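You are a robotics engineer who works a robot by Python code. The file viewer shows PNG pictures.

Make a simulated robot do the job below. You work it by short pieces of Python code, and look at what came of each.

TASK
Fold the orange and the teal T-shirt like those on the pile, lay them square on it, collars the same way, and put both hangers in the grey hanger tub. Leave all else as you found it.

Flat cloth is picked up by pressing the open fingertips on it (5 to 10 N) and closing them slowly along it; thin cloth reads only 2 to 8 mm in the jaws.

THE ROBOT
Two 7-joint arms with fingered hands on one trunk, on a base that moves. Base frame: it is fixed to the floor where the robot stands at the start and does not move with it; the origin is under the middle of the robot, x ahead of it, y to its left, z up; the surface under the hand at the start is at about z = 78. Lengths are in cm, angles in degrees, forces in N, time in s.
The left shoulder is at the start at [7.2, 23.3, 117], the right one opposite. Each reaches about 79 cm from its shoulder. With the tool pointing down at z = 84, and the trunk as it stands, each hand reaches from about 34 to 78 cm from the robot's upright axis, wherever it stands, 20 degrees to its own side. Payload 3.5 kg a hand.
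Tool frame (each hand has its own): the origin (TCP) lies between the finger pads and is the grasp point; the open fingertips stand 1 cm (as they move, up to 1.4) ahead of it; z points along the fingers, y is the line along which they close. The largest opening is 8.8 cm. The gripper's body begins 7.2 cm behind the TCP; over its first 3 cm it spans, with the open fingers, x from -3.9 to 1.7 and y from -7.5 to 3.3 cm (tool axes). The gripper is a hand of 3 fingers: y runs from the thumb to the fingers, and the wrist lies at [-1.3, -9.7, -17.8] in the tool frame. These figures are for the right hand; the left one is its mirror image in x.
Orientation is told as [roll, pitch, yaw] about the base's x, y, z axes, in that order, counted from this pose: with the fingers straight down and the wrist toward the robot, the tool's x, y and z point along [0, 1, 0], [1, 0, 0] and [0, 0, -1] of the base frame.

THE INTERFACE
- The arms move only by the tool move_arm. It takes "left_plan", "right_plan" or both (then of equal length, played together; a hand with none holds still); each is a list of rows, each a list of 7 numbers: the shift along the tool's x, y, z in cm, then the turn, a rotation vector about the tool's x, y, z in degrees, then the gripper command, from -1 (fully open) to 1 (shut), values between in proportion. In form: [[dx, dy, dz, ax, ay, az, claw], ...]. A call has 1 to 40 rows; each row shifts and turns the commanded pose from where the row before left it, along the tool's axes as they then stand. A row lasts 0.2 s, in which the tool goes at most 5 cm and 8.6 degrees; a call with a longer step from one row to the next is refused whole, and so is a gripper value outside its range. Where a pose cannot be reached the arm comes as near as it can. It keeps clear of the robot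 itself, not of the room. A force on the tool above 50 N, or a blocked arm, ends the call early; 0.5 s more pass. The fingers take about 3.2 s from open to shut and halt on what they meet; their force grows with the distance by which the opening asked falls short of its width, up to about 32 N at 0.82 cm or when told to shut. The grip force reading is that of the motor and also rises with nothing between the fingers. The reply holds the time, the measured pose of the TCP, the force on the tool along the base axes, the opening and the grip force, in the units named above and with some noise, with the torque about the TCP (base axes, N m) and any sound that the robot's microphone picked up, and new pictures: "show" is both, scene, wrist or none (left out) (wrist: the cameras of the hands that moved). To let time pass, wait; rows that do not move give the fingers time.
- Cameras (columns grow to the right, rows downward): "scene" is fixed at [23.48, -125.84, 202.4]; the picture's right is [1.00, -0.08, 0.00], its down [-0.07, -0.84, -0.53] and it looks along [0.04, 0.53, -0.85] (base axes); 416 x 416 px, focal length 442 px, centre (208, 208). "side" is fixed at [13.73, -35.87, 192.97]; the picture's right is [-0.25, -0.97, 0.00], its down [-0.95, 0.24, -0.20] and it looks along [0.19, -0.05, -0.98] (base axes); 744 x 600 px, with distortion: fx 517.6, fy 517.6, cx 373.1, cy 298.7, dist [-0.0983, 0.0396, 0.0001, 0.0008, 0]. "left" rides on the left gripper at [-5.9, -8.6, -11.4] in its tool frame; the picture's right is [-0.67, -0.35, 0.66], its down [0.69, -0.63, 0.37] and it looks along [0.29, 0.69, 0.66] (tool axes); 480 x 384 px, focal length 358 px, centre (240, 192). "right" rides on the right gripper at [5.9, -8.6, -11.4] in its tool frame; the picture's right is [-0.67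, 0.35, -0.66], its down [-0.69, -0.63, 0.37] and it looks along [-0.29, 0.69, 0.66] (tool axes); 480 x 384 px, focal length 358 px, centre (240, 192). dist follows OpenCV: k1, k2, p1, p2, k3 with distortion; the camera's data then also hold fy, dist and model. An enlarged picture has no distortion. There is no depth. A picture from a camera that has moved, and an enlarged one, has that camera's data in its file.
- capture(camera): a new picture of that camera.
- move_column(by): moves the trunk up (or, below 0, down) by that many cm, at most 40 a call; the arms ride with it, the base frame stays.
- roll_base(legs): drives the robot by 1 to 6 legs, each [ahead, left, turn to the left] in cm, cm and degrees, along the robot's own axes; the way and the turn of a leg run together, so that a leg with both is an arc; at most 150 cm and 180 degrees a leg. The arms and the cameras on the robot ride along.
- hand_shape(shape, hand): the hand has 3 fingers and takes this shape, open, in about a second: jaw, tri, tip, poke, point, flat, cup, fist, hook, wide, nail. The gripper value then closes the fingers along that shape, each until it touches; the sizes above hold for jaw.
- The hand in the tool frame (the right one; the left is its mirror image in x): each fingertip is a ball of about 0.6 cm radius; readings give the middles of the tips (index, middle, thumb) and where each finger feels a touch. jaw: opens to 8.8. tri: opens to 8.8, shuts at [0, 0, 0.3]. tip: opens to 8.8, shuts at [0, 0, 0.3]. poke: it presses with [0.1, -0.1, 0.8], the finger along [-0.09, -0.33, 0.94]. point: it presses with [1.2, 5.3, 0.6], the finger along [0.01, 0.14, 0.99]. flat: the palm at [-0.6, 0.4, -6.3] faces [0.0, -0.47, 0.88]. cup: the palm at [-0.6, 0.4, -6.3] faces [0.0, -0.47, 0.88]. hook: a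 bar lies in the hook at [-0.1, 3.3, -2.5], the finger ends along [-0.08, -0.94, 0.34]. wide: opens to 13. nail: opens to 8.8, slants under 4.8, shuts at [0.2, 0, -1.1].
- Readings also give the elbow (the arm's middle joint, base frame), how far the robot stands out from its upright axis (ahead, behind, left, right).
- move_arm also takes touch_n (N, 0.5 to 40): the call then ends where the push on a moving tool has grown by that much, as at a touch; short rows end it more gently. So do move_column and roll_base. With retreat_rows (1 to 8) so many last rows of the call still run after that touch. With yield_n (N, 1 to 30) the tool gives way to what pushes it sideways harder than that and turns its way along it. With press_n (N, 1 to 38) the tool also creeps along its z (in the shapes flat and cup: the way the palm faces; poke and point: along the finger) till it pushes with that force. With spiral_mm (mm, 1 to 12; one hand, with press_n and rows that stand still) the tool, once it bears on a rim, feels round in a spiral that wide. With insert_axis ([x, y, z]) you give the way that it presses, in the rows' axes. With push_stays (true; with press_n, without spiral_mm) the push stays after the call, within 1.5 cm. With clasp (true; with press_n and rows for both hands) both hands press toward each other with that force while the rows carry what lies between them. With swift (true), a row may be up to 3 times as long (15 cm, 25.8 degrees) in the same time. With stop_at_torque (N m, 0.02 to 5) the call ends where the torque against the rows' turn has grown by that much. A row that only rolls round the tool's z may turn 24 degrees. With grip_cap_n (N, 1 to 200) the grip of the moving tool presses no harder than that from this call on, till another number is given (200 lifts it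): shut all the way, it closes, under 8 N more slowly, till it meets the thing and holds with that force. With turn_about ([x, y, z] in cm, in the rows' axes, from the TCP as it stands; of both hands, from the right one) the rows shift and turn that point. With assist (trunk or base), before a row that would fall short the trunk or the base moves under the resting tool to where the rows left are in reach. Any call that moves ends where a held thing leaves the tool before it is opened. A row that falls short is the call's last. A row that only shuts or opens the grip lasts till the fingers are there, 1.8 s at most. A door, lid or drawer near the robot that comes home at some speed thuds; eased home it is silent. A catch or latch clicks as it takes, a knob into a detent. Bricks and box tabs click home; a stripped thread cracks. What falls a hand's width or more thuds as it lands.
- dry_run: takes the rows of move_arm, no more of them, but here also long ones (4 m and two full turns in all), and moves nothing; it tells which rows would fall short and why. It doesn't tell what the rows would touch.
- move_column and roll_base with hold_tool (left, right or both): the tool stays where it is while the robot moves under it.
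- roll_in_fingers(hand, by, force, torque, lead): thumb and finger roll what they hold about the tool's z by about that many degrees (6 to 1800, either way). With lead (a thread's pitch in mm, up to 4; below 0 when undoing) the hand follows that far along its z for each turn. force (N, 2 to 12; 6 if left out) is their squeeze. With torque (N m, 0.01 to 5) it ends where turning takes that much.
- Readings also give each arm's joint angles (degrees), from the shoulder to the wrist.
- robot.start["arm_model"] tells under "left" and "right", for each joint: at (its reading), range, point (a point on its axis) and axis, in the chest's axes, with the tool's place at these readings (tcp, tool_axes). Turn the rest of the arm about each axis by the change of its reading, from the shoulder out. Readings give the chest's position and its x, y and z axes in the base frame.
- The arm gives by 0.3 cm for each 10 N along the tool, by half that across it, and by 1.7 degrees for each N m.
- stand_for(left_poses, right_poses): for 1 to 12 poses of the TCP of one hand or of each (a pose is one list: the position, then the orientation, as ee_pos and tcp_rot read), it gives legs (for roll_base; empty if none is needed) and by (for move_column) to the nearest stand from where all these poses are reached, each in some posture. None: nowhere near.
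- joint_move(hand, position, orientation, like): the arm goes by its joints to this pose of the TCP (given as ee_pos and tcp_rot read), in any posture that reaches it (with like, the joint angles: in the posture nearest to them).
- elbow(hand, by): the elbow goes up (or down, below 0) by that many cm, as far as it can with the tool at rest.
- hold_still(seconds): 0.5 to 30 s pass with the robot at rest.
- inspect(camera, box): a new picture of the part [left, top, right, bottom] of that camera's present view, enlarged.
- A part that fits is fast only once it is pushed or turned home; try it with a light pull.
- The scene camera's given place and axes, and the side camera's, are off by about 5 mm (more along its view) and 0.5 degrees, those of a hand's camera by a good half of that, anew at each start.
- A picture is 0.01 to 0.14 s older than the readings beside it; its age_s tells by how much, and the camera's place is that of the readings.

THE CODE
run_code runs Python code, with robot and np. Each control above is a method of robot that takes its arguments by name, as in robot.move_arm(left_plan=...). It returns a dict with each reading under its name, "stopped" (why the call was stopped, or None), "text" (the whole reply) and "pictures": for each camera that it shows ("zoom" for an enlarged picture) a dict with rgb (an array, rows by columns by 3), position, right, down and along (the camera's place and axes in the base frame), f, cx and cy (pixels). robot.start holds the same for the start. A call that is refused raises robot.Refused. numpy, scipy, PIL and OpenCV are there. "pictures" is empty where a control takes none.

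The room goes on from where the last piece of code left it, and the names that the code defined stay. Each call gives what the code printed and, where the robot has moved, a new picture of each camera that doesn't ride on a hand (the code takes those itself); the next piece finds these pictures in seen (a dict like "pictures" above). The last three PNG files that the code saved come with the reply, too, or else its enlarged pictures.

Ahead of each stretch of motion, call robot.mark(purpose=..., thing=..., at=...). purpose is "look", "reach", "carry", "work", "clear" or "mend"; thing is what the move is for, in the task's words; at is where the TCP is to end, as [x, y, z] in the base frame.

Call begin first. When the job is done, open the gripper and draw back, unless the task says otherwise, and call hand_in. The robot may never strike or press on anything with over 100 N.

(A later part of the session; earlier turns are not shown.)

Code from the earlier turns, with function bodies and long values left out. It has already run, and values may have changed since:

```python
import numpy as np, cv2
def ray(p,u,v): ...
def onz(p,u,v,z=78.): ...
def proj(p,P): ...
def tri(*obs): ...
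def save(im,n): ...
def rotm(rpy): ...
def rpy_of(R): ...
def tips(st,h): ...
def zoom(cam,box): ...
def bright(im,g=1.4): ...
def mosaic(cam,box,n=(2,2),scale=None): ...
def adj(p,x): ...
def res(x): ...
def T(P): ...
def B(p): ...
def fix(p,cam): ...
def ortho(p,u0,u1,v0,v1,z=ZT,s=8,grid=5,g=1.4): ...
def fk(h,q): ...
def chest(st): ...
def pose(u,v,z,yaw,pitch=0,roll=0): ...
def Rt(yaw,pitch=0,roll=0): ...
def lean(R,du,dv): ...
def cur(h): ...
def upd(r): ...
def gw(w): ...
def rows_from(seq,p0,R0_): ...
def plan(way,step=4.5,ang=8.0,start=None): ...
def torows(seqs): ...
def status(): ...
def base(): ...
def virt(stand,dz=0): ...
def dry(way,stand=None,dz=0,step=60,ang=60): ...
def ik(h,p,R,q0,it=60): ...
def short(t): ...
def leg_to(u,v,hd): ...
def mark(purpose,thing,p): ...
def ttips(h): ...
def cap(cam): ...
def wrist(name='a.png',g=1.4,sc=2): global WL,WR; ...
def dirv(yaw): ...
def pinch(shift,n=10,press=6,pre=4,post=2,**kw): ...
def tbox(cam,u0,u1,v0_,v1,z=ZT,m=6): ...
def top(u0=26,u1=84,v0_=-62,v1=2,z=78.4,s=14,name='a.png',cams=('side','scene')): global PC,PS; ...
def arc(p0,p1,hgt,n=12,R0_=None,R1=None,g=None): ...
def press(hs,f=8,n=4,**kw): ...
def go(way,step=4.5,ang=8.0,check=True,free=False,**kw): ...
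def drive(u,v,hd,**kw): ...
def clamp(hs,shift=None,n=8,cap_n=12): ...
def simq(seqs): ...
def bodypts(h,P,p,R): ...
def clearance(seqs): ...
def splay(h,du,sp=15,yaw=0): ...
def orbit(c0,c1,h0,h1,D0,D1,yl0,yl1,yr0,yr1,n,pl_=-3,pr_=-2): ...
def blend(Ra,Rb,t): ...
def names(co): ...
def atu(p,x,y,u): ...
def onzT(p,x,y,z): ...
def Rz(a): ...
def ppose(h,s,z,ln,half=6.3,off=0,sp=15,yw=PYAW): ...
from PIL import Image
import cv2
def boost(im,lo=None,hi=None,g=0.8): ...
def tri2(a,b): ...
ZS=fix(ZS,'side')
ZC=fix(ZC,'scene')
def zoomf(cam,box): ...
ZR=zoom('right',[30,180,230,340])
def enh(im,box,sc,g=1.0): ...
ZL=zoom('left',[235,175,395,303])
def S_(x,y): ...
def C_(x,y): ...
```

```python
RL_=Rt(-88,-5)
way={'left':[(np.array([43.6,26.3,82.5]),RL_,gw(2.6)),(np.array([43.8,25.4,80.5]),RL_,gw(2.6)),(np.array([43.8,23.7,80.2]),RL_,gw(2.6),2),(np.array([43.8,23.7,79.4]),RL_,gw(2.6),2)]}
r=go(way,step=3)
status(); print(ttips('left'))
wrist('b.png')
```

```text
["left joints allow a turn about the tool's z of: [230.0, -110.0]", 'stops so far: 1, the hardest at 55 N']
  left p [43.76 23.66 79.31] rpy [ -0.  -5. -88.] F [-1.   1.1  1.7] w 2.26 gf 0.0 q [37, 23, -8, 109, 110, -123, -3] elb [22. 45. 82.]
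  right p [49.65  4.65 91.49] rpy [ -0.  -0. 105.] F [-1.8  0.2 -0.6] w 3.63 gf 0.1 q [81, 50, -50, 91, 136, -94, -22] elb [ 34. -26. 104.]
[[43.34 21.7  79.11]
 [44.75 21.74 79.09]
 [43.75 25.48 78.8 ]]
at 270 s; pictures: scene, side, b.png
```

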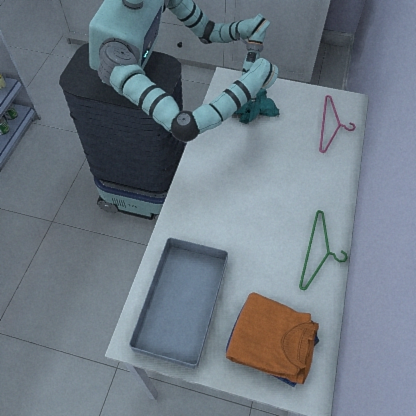

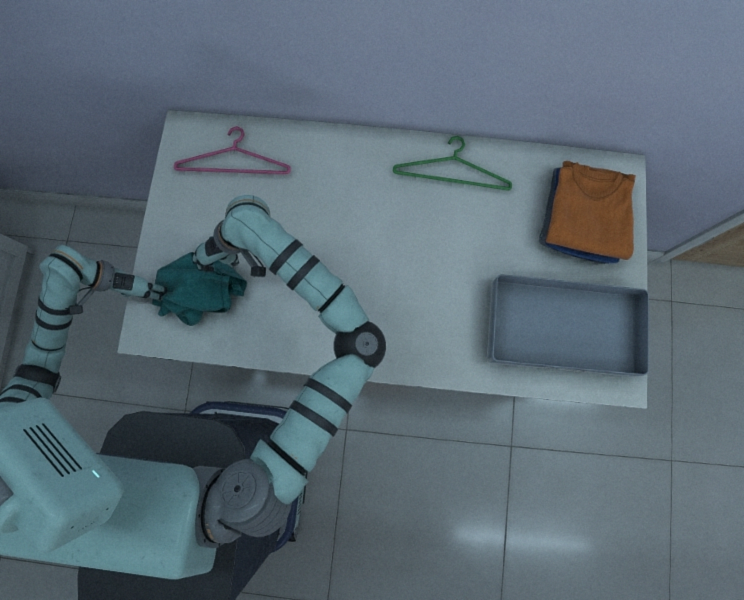

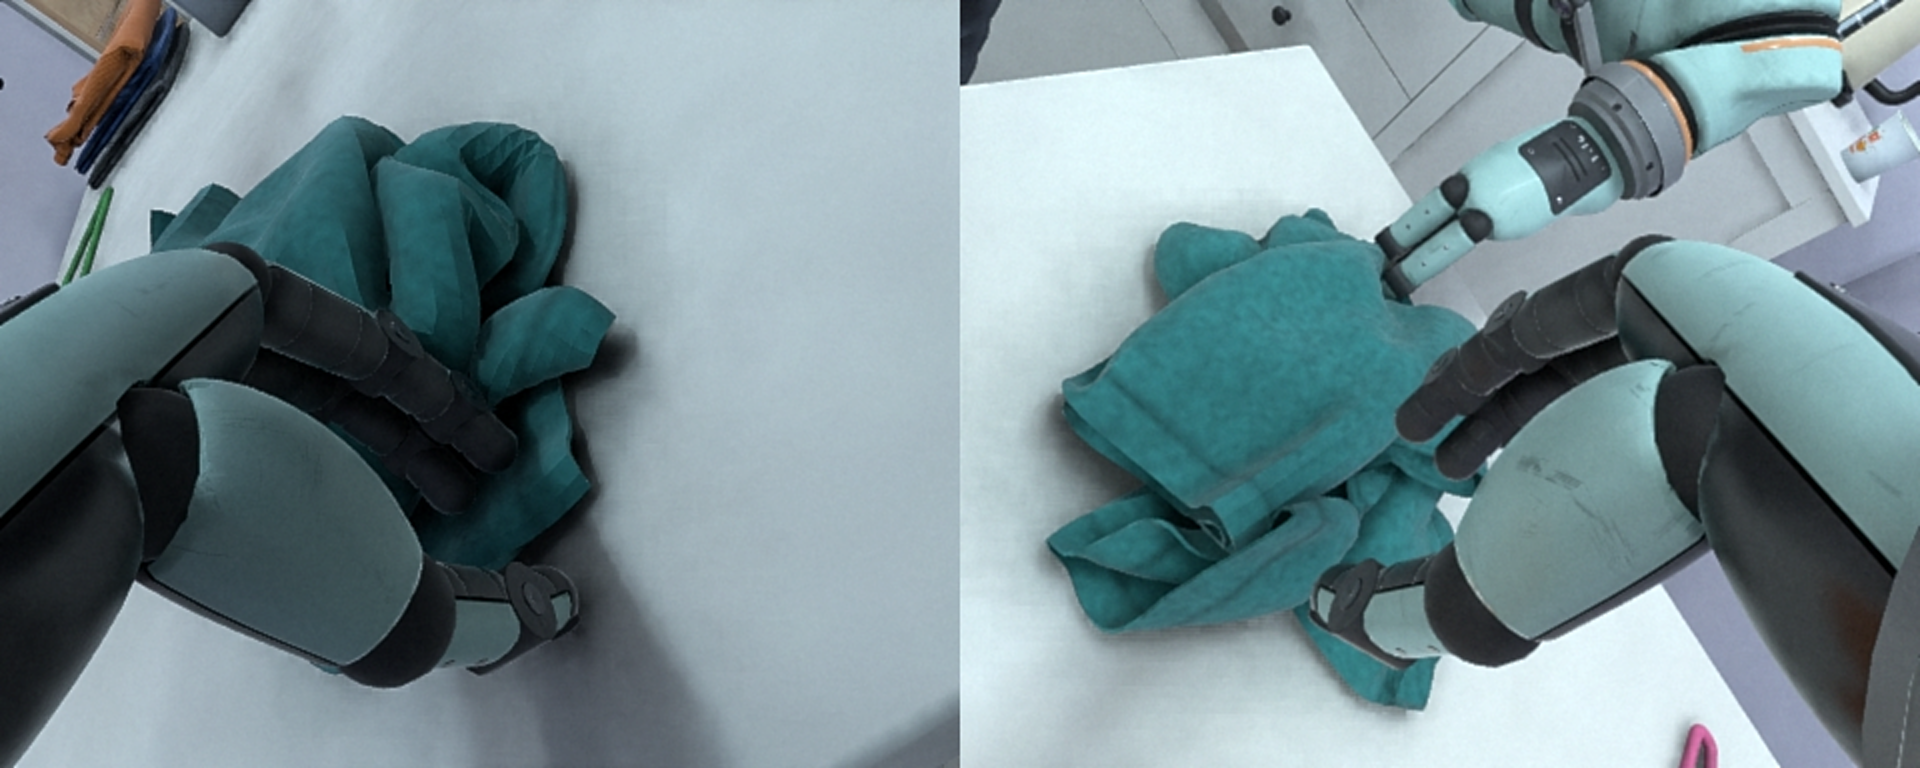

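```python
r=pinch({'left':1.0},n=8,press=5,pre=2,grip_cap_n=16)
status(); print(ttips('left'))
wrist('b.png')
```

```text
['t: 273.1', "left joints allow a turn about the tool's z of: [230.0, -110.0]", 'stops so far: 1, the hardest at 55 N'] None
  left p [43.8  22.66 79.03] rpy [ -0.  -5. -88.] F [-1.3  1.2  5.1] w 0.41 gf 16.0 q [37, 22, -9, 108, 108, -122, -4] elb [22. 45. 82.]
  right p [49.64  4.63 91.49] rpy [ -0.  -0. 105.] F [-1.7  0.1 -0.5] w 3.63 gf 0.1 q [81, 49, -50, 91, 136, -94, -22] elb [ 34. -26. 103.]
[[43.25 21.97 78.82]
 [44.73 22.28 78.97]
 [43.82 23.08 78.89]]
at 273 s; pictures: scene, side, b.png
```

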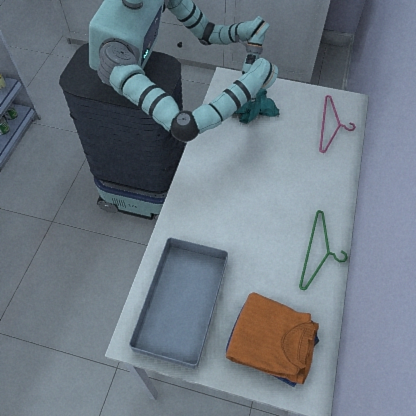

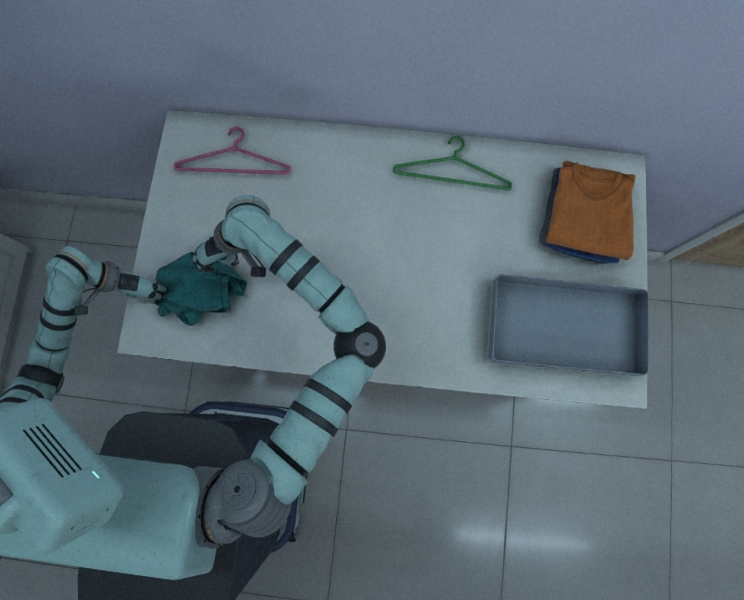

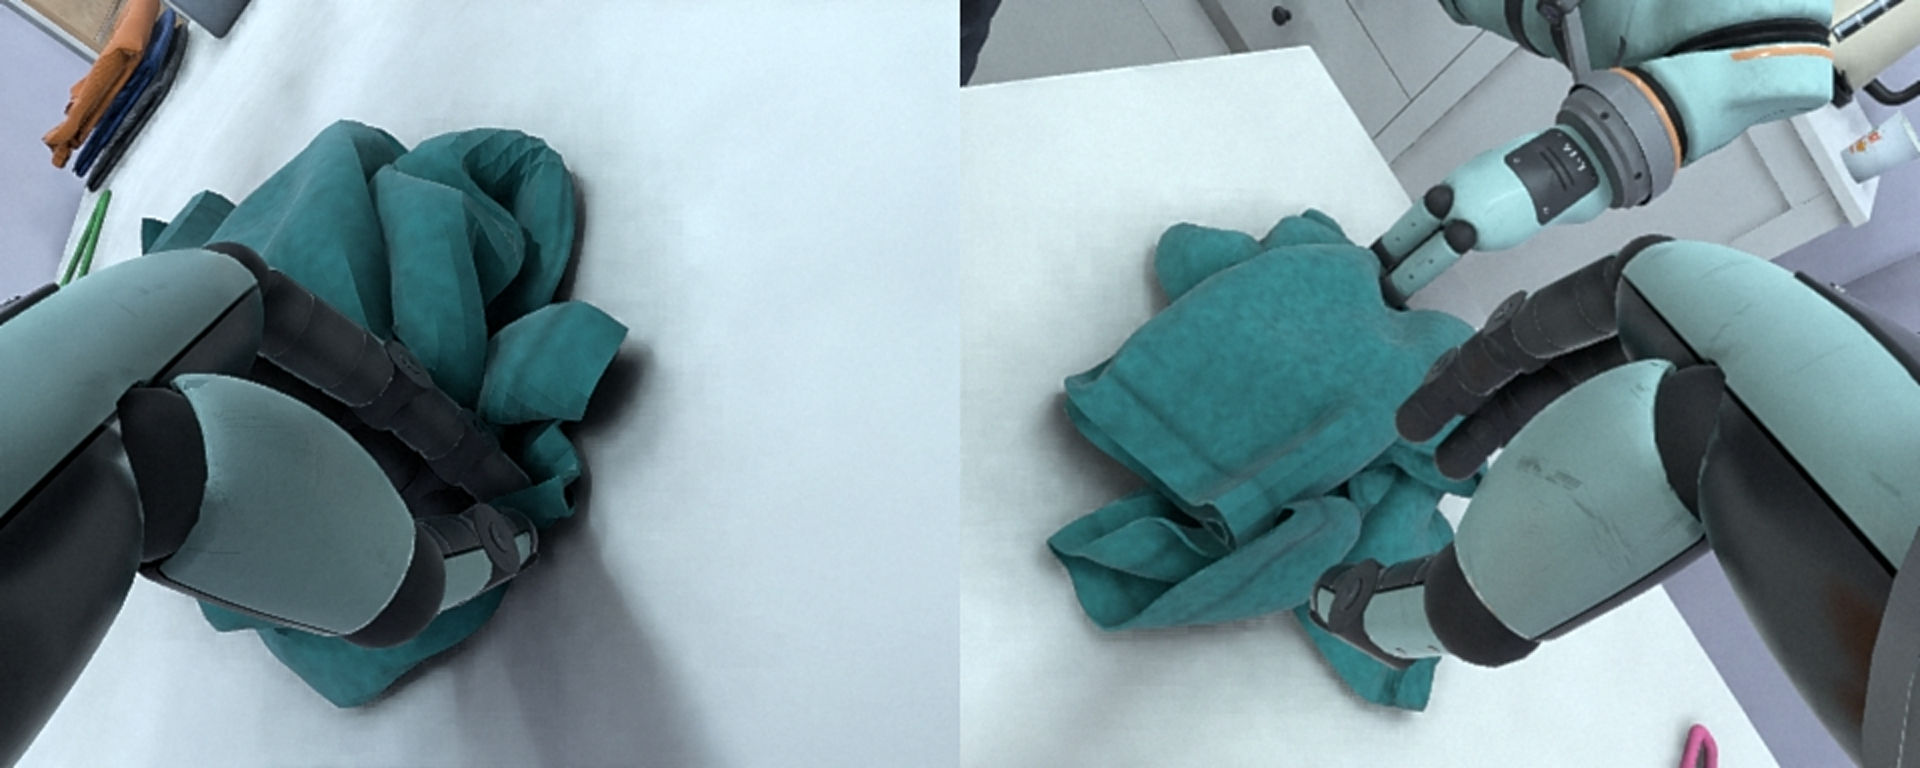

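```python
mark('reach','teal T-shirt',np.array([47.6,3,79.3]))
RR_=Rt(98,-5)
way={'right':[(np.array([47.8,2.4,85.]),RR_,gw(2.0),3),(np.array([47.6,2.5,80.2]),RR_,gw(2.0),3),(np.array([47.6,2.7,79.45]),RR_,gw(2.0),2)]}
r=go(way,step=3)
status(); print(ttips('right'))
wrist('b.png')
```

```text
["right joints allow a turn about the tool's z of: [130.0, -210.0]", 'stops so far: 1, the hardest at 55 N']
  left p [43.82 22.66 79.03] rpy [ -0.  -5. -88.] F [0.3 1.4 4.6] w 0.41 gf 15.8 q [37, 22, -9, 108, 108, -122, -4] elb [22. 45. 82.]
  right p [47.53  2.61 79.47] rpy [ 0. -5. 98.] F [-0.9  1.   1.1] w 1.96 gf 0.0 q [62, 50, -48, 96, 122, -79, -30] elb [ 30. -29.  96.]
[[46.81  4.17 79.19]
 [48.25  4.37 79.31]
 [47.76  1.   78.99]]
at 275 s; pictures: scene, side, b.png
```

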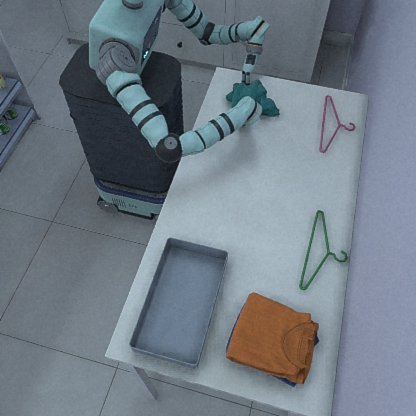

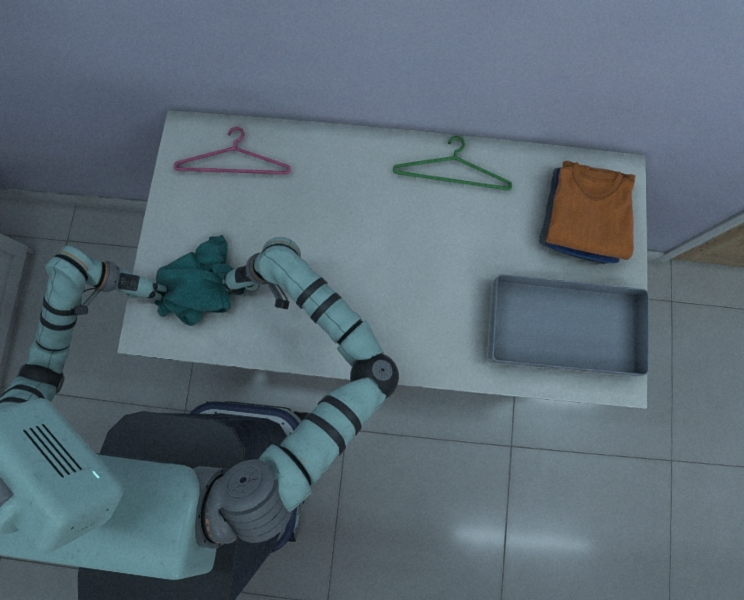

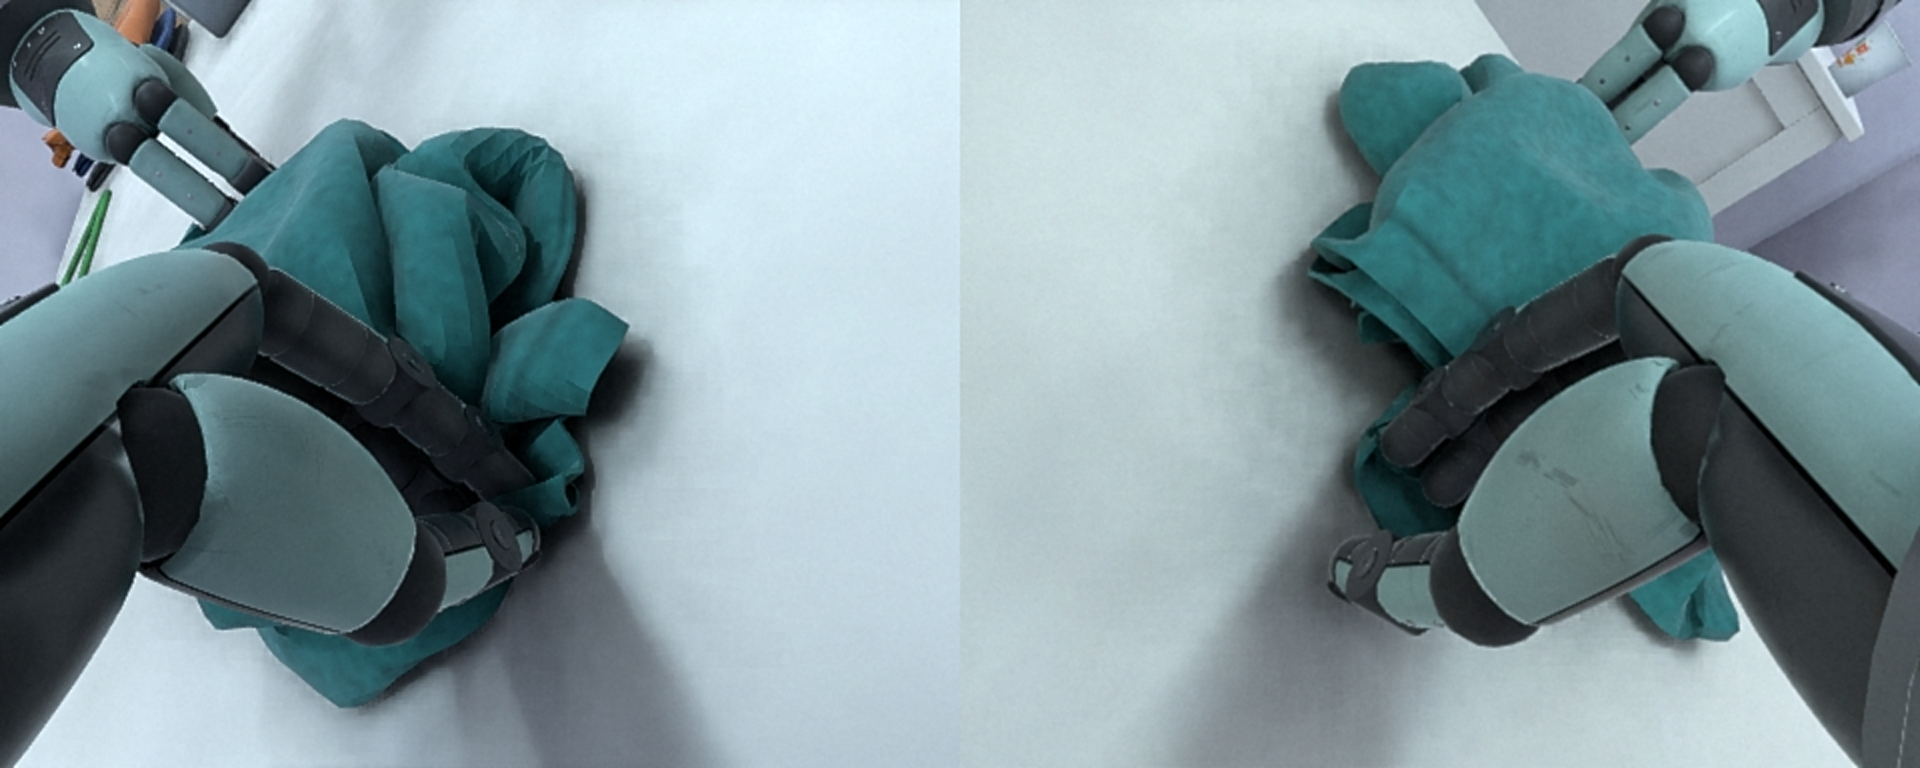

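```python
r=pinch({'right':0.9},n=7,press=5,pre=2,grip_cap_n=16)
status()
mark('work','teal T-shirt',np.array([47,-14,80]))
p0=cur('right')[0]
way={'right':[(p0+np.array([0,-1.5,0.9]),None,None,2),(np.array([47,-14,80.2]),Rt(95,-5),None)]}
r=go(way,step=2.5,free=True)
status()
top(26,72,-25,32,79,10,'a.png')
wrist('b.png')
```

```text
['t: 281.2', "right joints allow a turn about the tool's z of: [130.0, -210.0]", 'stops so far: 1, the hardest at 55 N'] None
  left p [43.8  22.65 79.04] rpy [ -0.  -5. -88.] F [0.4 1.3 4.3] w 0.41 gf 15.9 q [37, 22, -9, 108, 108, -122, -4] elb [22. 45. 82.]
  right p [47.4   3.54 79.01] rpy [ 0. -5. 98.] F [-1.6  0.7  5.2] w 0.37 gf 16.4 q [62, 48, -48, 95, 120, -78, -30] elb [ 30. -28.  95.]
STOPPED stopped in row 4 (right hand): the held thing left the tool; the commanded pose is now the measured one ['stopped in row 4 (right hand): the held thing left the tool; the commanded pose is now the measured one']
   ["right joints allow a turn about the tool's z of: [150.0, -200.0]", 'stops so far: 1, the hardest at 55 N']
  left p [43.78 22.62 79.08] rpy [ -0.  -5. -88.] F [-1.6  1.   2. ] w 0.41 gf 16.0 q [38, 22, -9, 108, 108, -122, -4] elb [22. 45. 82.]
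  right p [ 46.97 -14.02  80.14] rpy [-0. -5. 95.] F [ 1.3  0.8 -0.1] w 0.0 gf 3.1 q [48, 69, -36, 93, 139, -86, -47] elb [ 23. -37.  99.]
at 285 s; pictures: scene, side, a.png, b.png
```

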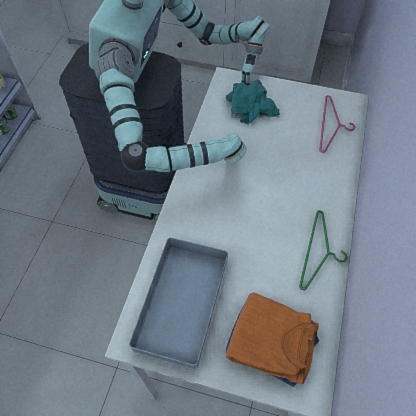

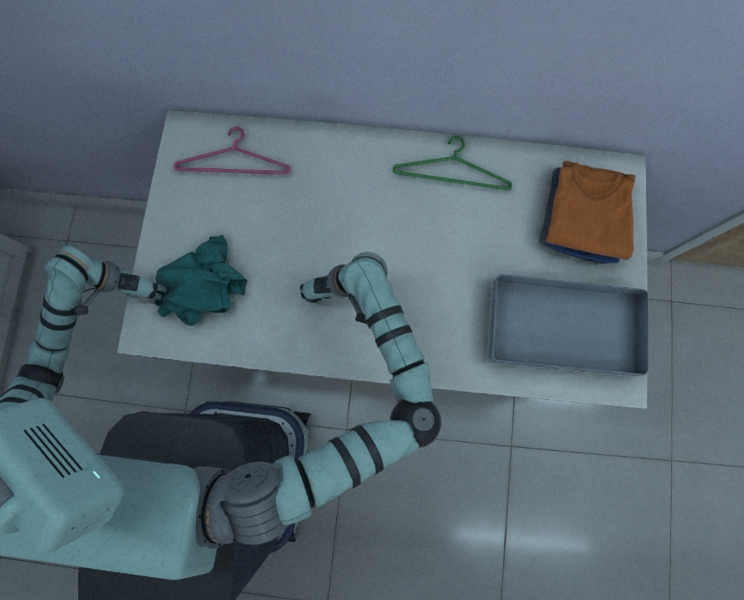

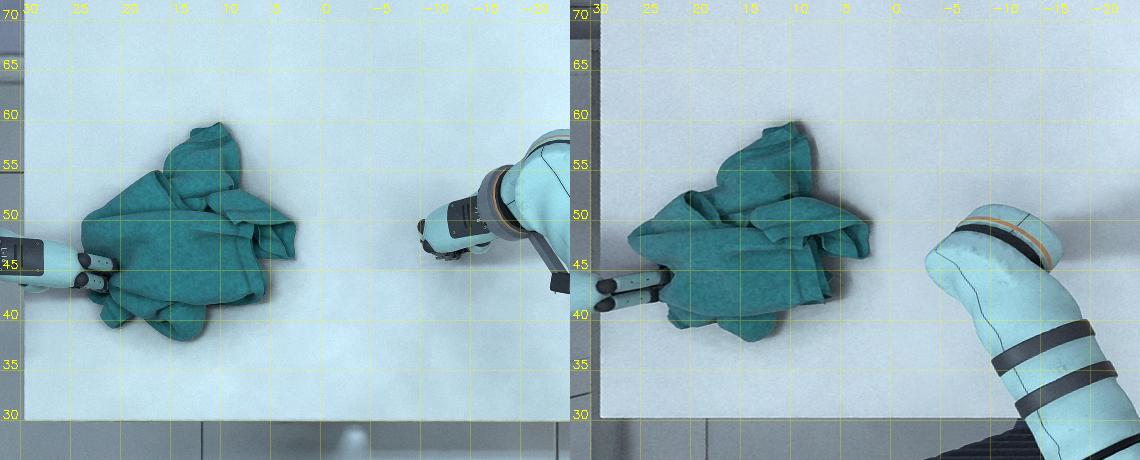

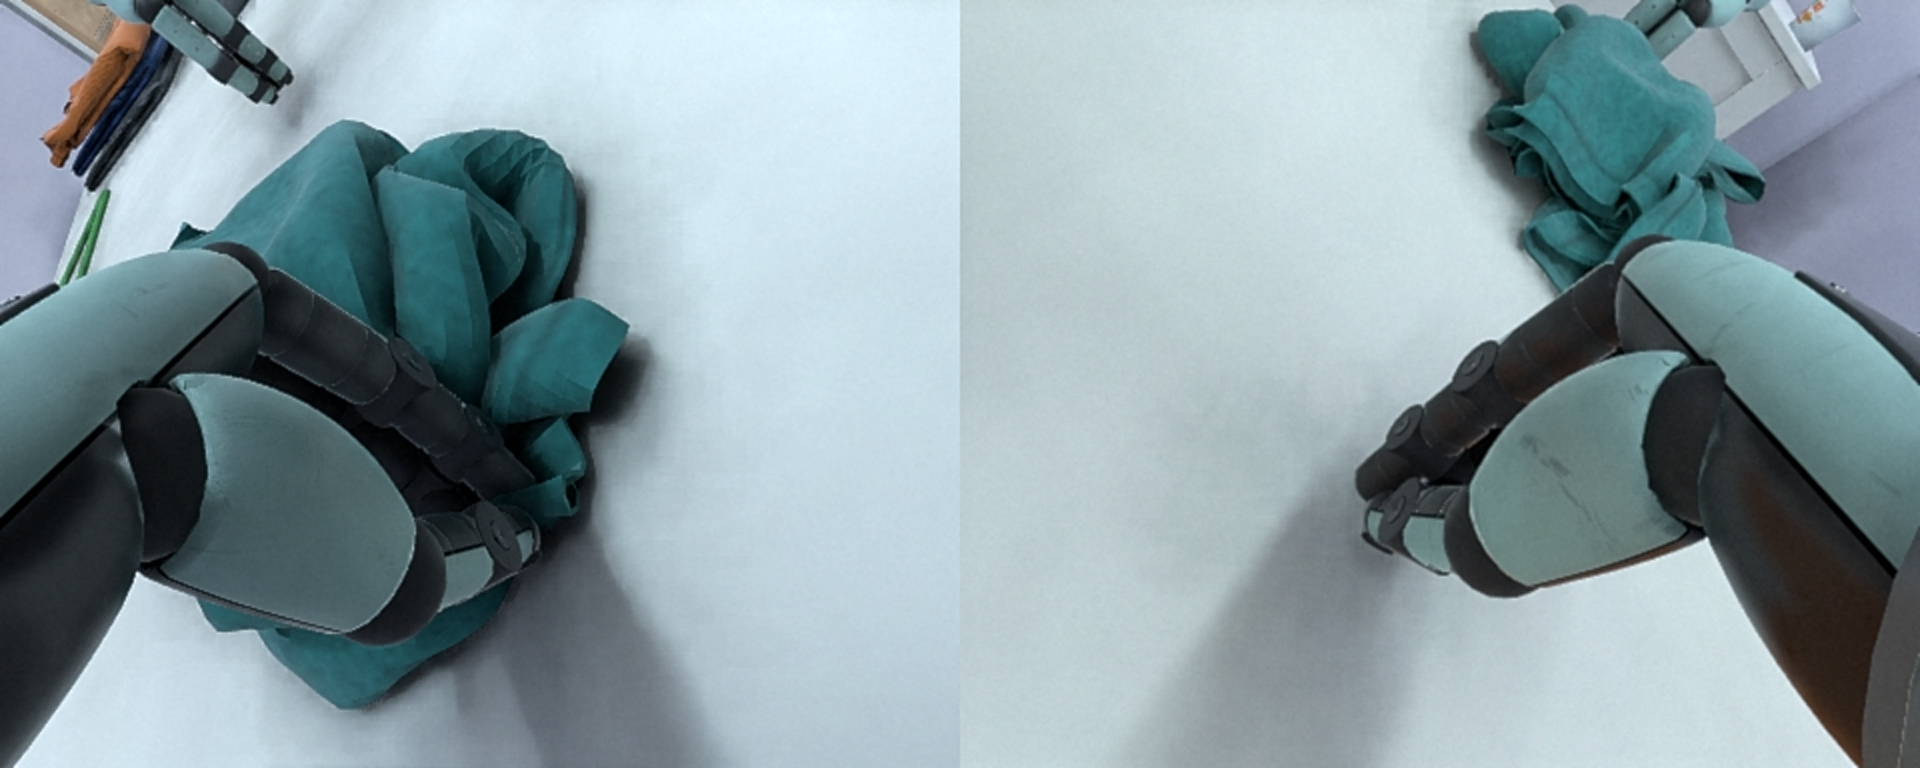

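```python
ZR=zoom('right',[250,30,410,158])
Image.fromarray(cv2.resize(boost(ZR['rgb'],g=0.65),None,fx=2.6,fy=2.6,interpolation=cv2.INTER_CUBIC)).save('a.png')
ZS=zoomf('side',tbox('side',42,55,0,13,z=81,m=3)); ZC=zoomf('scene',tbox('scene',42,55,0,13,z=81,m=3))
Image.fromarray(np.hstack([cv2.resize(boost(ZS['rgb'],g=0.7),(930,750)),cv2.resize(boost(ZC['rgb'],g=0.7),(750,750),interpolation=cv2.INTER_CUBIC)])).save('b.png')
print(ZS['rgb'].shape,ZC['rgb'].shape)
```

```text
(603, 744, 3) (416, 416, 3)
at 285 s; pictures: a.png, b.png
```

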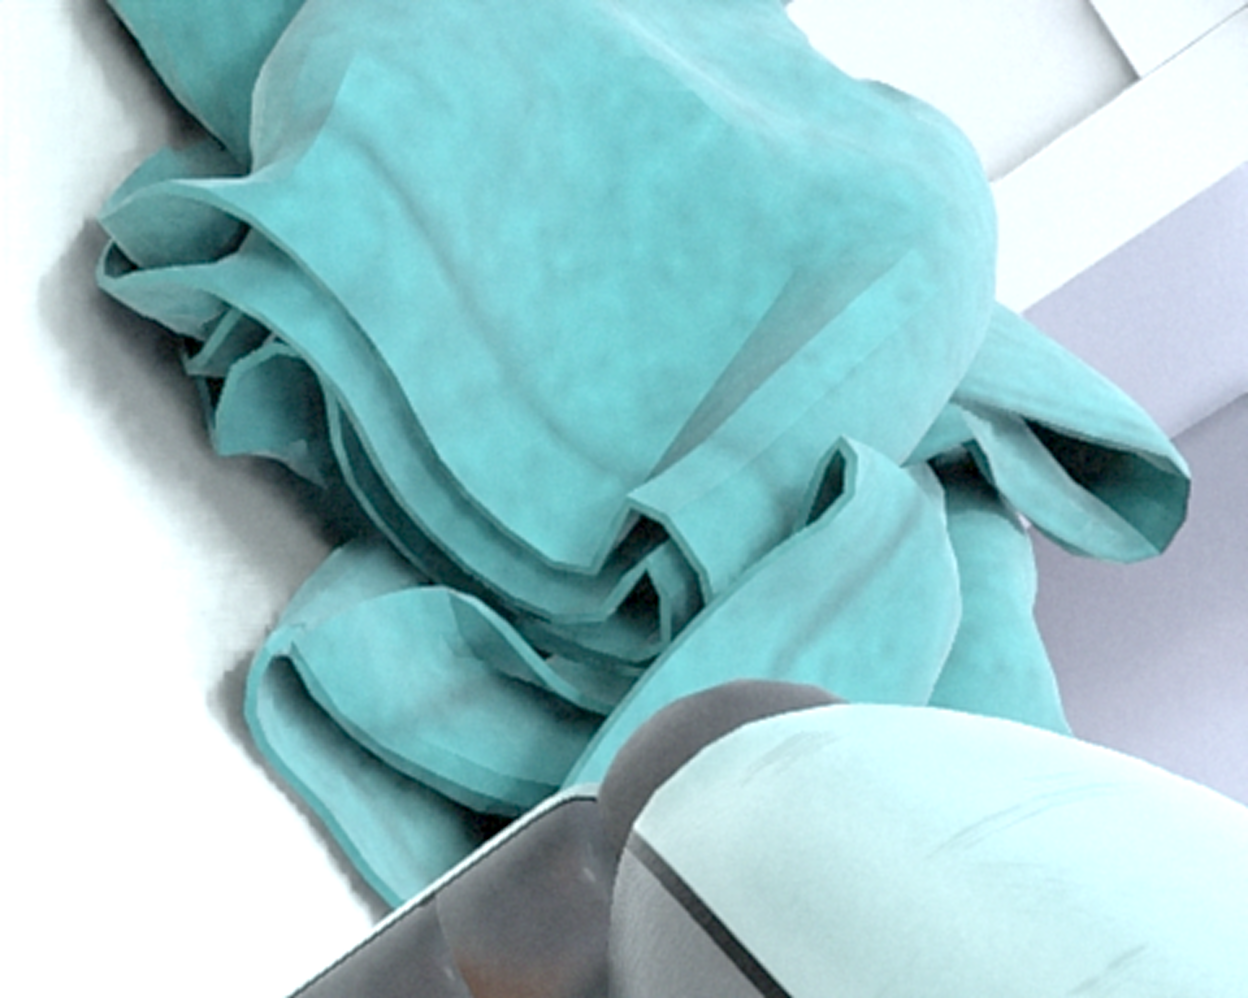

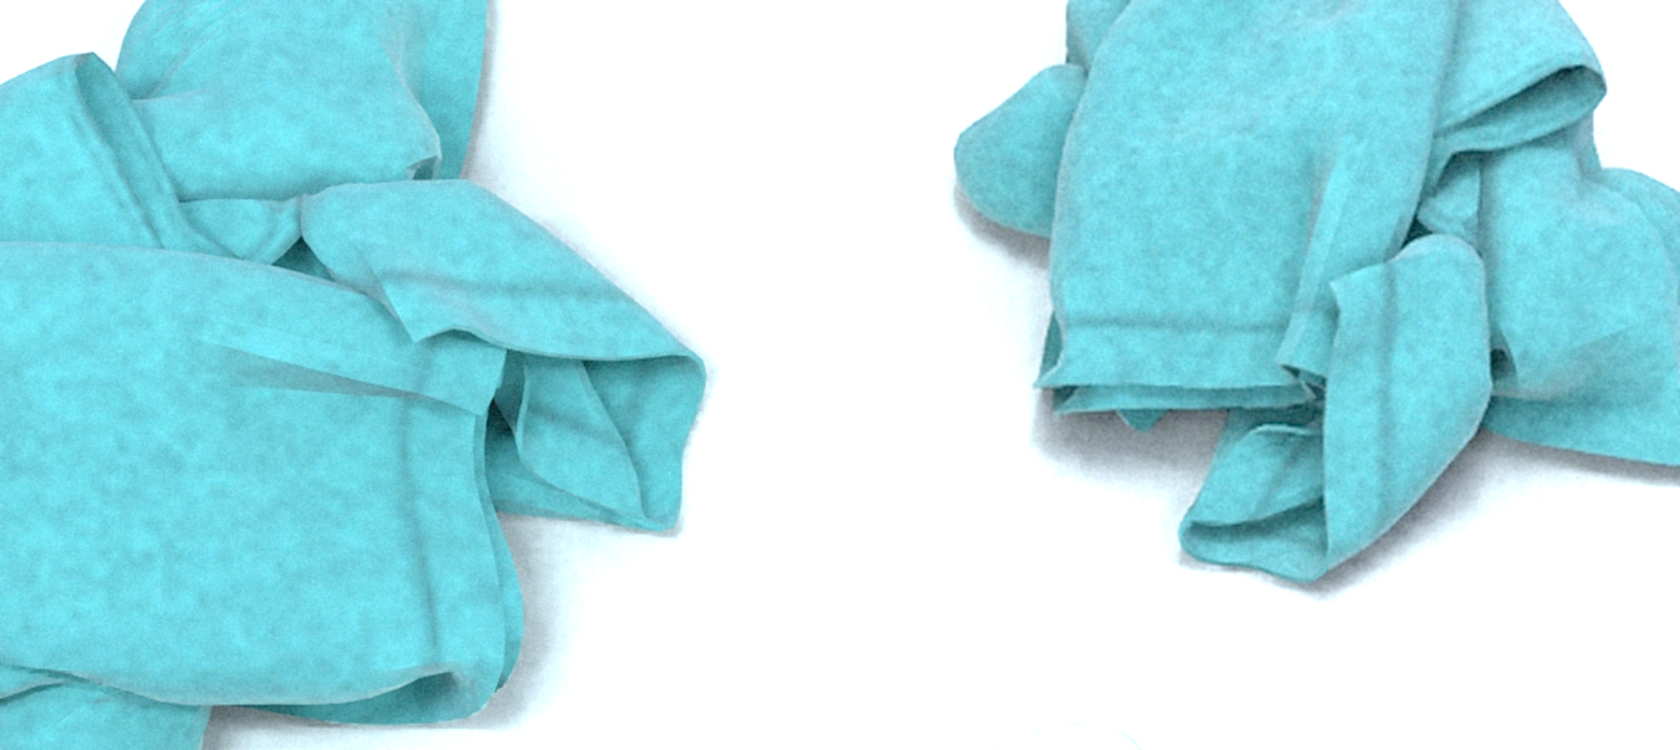

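```python
def S_(x,y): return (ZS,x*744/930,y*603/750)
def C_(x,y): return (ZC,(x-930)*416/750,y*416/750)
def R_(x,y): return (ZR,x/2.6,y/2.6)
for nm,obs in [('c2',[S_(413,342),C_(1332,283),R_(843,437)]),('edge kink',[S_(455,329),C_(1336,312),R_(858,490)]),('stitch top',[S_(378,272),C_(1386,262),R_(905,470)]),('fin back',[S_(305,208),C_(1425,236)]),
   ('fin far',[S_(468,182),C_(1490,395)]),('loopR',[S_(703,365),C_(1322,578)]),('underarm',[S_(678,530),C_(1184,545),R_(262,655)]),('c1',[S_(487,414),C_(1280,360),R_(630,495)]),('c1 far',[S_(505,350),C_(1325,378),R_(705,580)])]:
    o=tri(*obs); print(nm,np.round(T(o[0]),1),np.round(o[1],2))
for x,y in [(250,258),(330,280),(385,303),(420,338)]: print('band edge',np.round(onzT(*S_(x,y),83.0),1))
```

```text
c2 [48.5  7.2 83.5] [0.14 0.1  0.18]
edge kink [48.8  6.4 83.5] [0.13 0.04 0.13]
stitch top [49.6  8.1 83.6] [0.35 0.07 0.39]
fin back [50.7  9.3 83.8] [0.4 0.4]
fin far [52.6  7.4 80.8] [0.04 0.04]
loopR [49.7  2.6 78.7] [0.02 0.02]
underarm [46.2  2.7 78.7] [0.13 0.18 0.26]
c1 [47.6  6.1 81.6] [0.18 0.19 0.24]
c1 far [48.8  5.9 81.8] [0.23 0.06 0.27]
band edge [50.1 10.8 83. ]
band edge [49.8  9.1 83. ]
band edge [49.5  7.9 83. ]
band edge [48.8  7.1 83. ]
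at 285 s; pictures: none, as the robot has not moved
```

```python
mark('mend','teal T-shirt',np.array([46.6,4.3,79.3]))
RR_=Rt(0,-4)
way={'right':[(np.array([46.6,-4,83.5]),Rt(35,-4),gw(2.4)),(np.array([46.5,3.6,82.8]),RR_,gw(2.4)),(np.array([46.5,4.0,80.8]),RR_,gw(2.4),2),(np.array([46.55,4.3,79.45]),RR_,gw(2.4),2)]}
print(clearance(plan(way)))
r=go(way,step=3.5)
status(); print(ttips('right'))
wrist('b.png')
```

```text
arm gap min 10.1 at row 17/17; lowest link z 76.4; ik err 0.01 0.02 end q [  38.   22.   -9.  107.  107. -122.   -4.] [  62.   42.  -60.  123.   61. -116.  119.]
10.139030634523483
   ["right joints allow a turn about the tool's z of: [30.0, -320.0]", 'stops so far: 1, the hardest at 55 N']
  left p [43.79 22.69 79.07] rpy [ -0.  -5. -88.] F [-1.4  1.2  2.6] w 0.37 gf 15.7 q [38, 22, -9, 108, 108, -122, -4] elb [22. 45. 82.]
  right p [46.54  4.43 79.46] rpy [-0. -4.  0.] F [1.  0.9 0.8] w 2.22 gf 0.1 q [62, 42, -59, 123, 62, -117, 119] elb [ 31. -25.  93.]
[[48.41  4.96 79.23]
 [48.3   3.54 79.34]
 [44.67  4.32 79.05]]
at 289 s; pictures: scene, side, b.png
```

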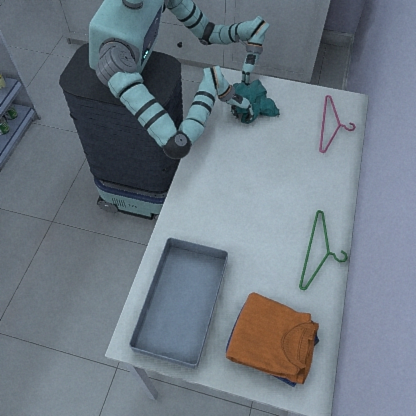

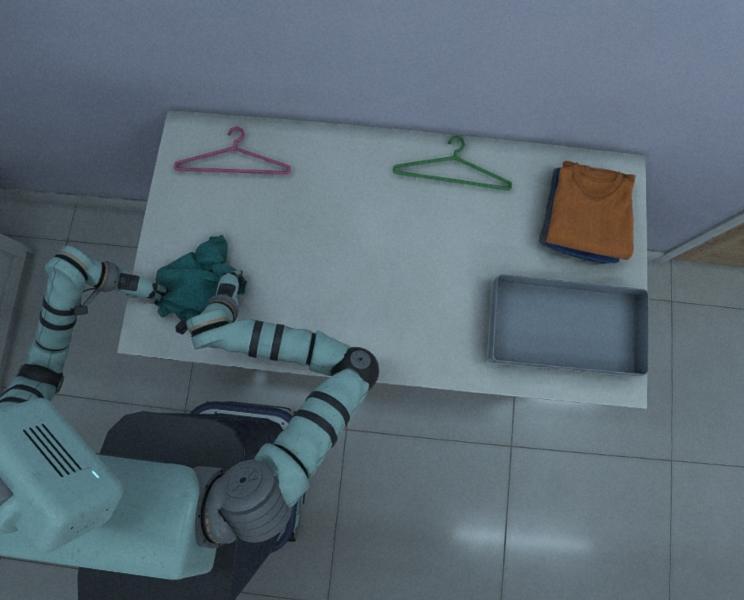

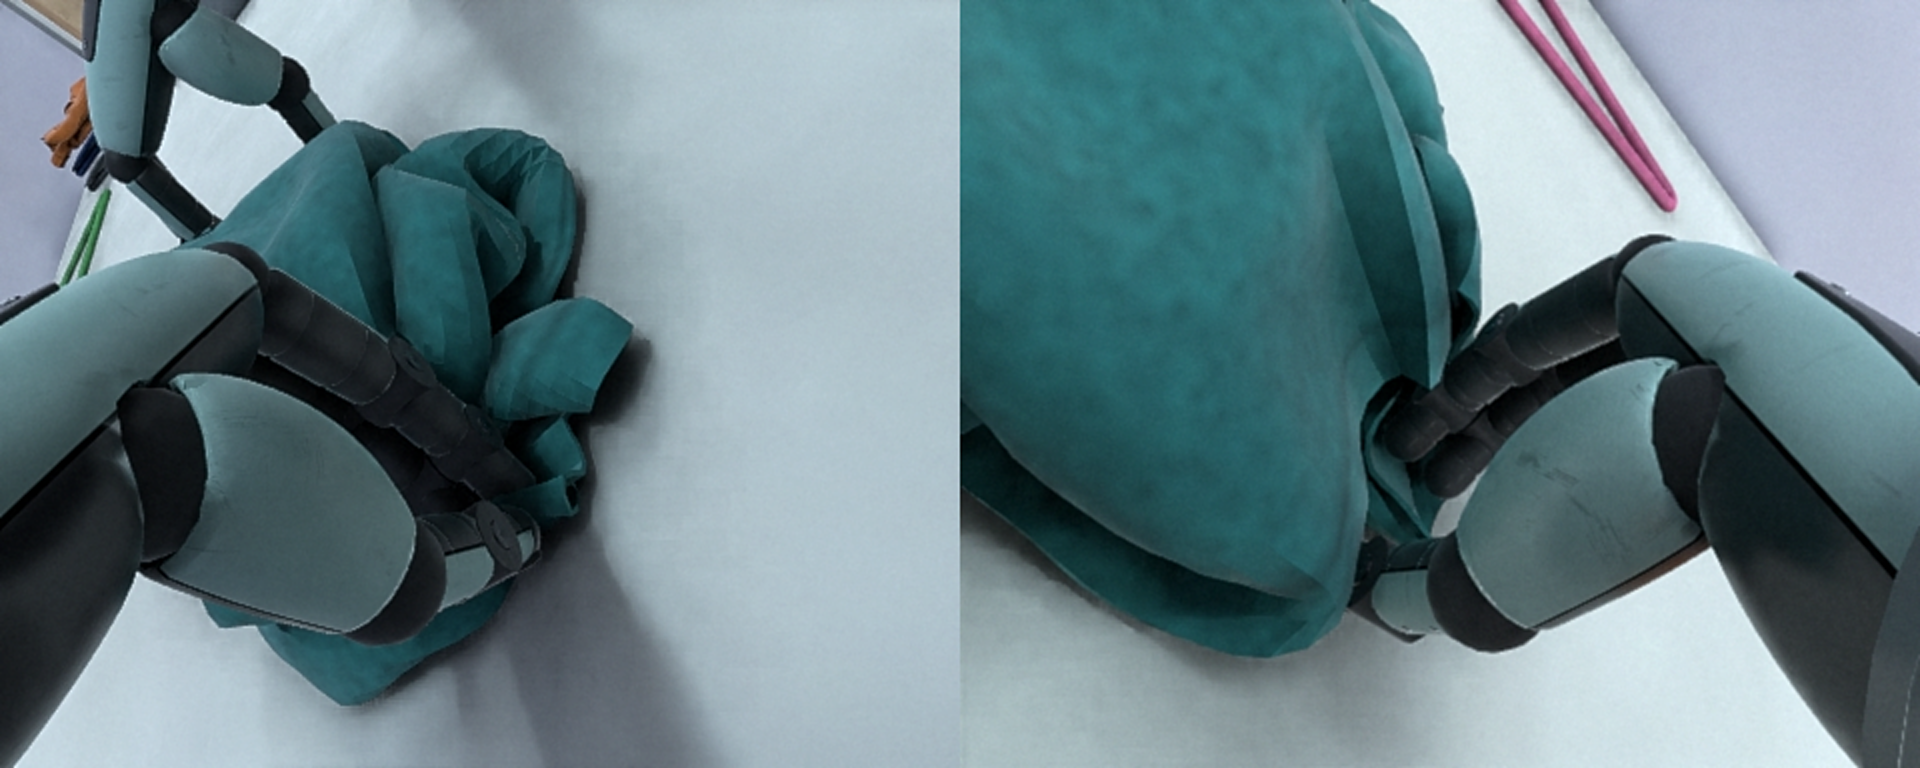

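```python
r=pinch({'right':1.0},n=8,press=5,pre=2,grip_cap_n=18)
status(); print(ttips('right'))
wrist('b.png')
```

```text
['t: 291.9', "right joints allow a turn about the tool's z of: [30.0, -320.0]", 'stops so far: 1, the hardest at 55 N'] None
  left p [43.77 22.68 79.08] rpy [ -0.  -5. -88.] F [-1.3  0.9  3.2] w 0.37 gf 16.1 q [38, 22, -9, 108, 108, -122, -4] elb [22. 45. 82.]
  right p [47.51  4.4  79.07] rpy [-0. -4.  0.] F [ 0.1 -0.4  5.5] w 0.55 gf 17.5 q [62, 42, -59, 121, 60, -114, 117] elb [ 31. -25.  93.]
[[48.3   4.84 78.73]
 [48.15  3.46 78.97]
 [47.1   4.51 78.91]]
at 292 s; pictures: scene, side, b.png
```

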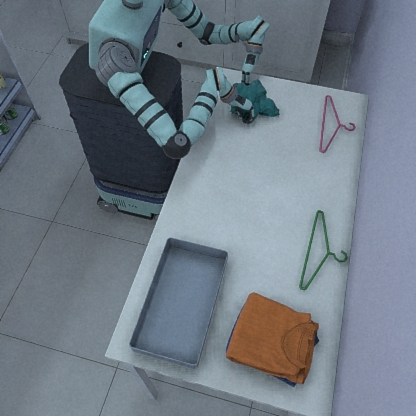

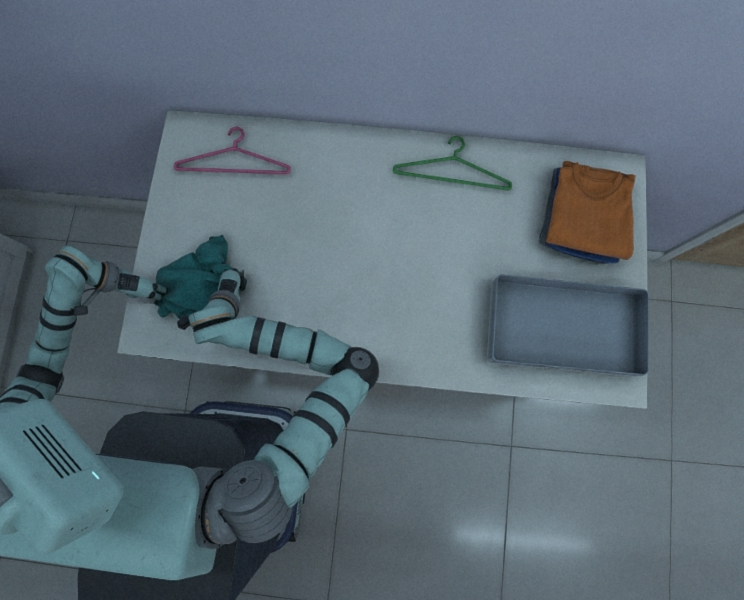

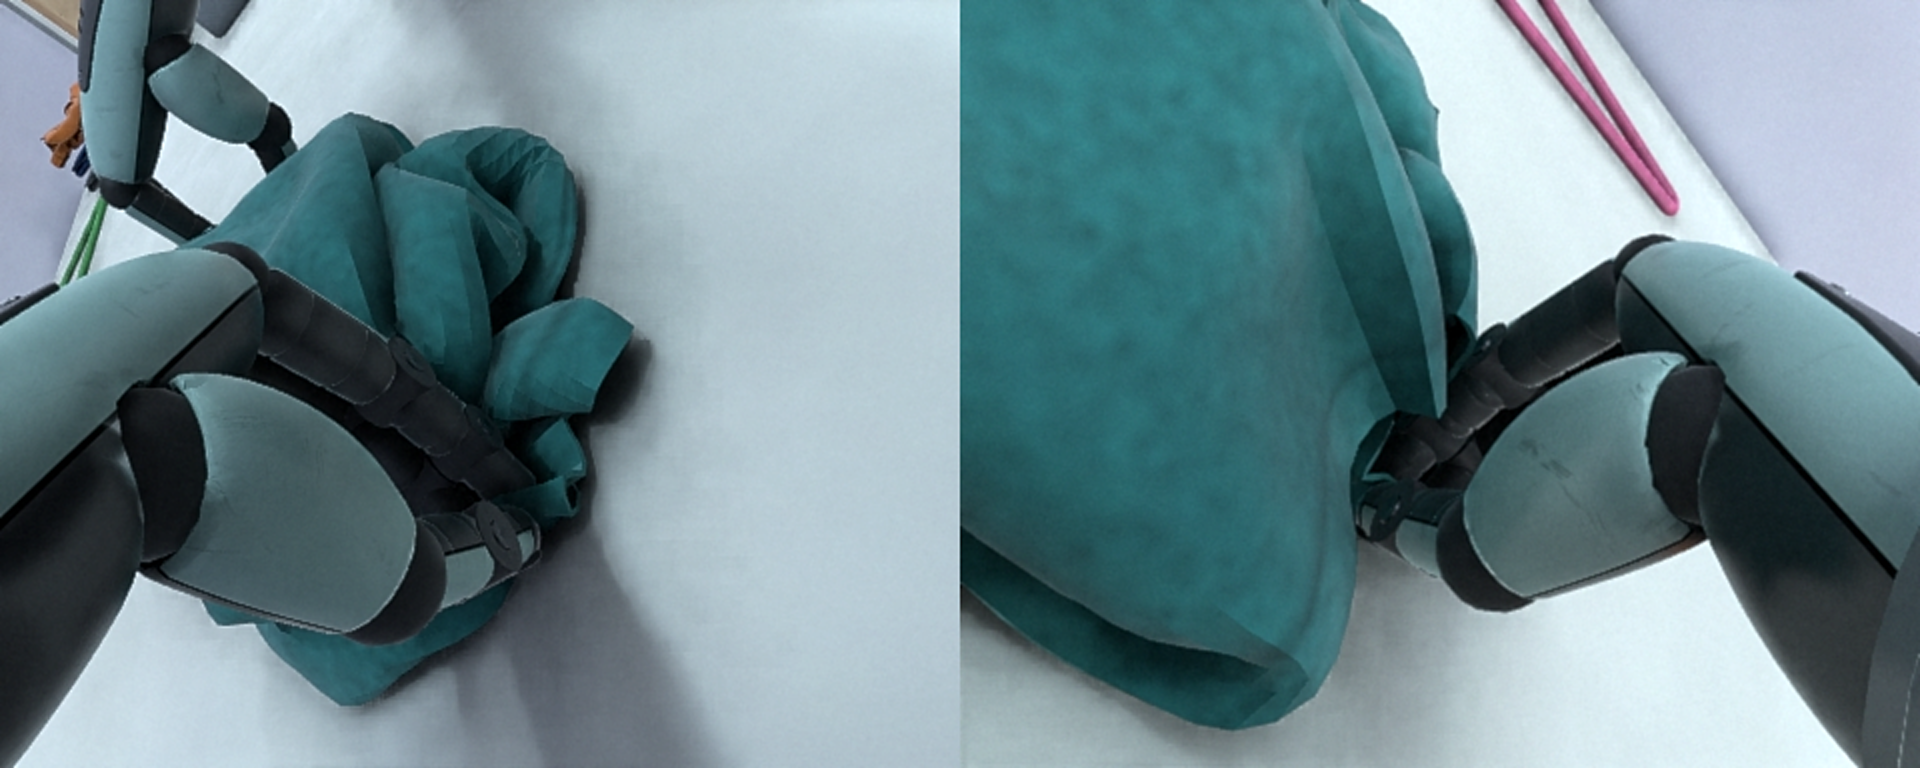

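```python
mark('work','teal T-shirt',np.array([47,-13,80]))
p0=cur('right')[0]
way={'right':[(p0+np.array([0,-1.2,0.5]),None,None,2),(np.array([47.3,-3,80.0]),None,None,3),(np.array([47,-13,80.3]),None,None)]}
r=go(way,step=2.5)
status()
top(26,72,-25,32,79,10,'a.png')
wrist('b.png')
```

```text
["right joints allow a turn about the tool's z of: [50.0, -300.0]", 'stops so far: 1, the hardest at 55 N']
  left p [43.79 22.64 79.07] rpy [ -0.  -5. -88.] F [-1.6  1.2  3.3] w 0.37 gf 16.1 q [38, 22, -9, 108, 108, -122, -4] elb [22. 45. 82.]
  right p [ 46.91 -13.05  80.2 ] rpy [-0. -4.  0.] F [0.5 1.7 0.5] w 0.04 gf 18.4 q [47, 76, -47, 130, 57, -81, 96] elb [ 21. -38. 101.]
at 296 s; pictures: scene, side, a.png, b.png
```

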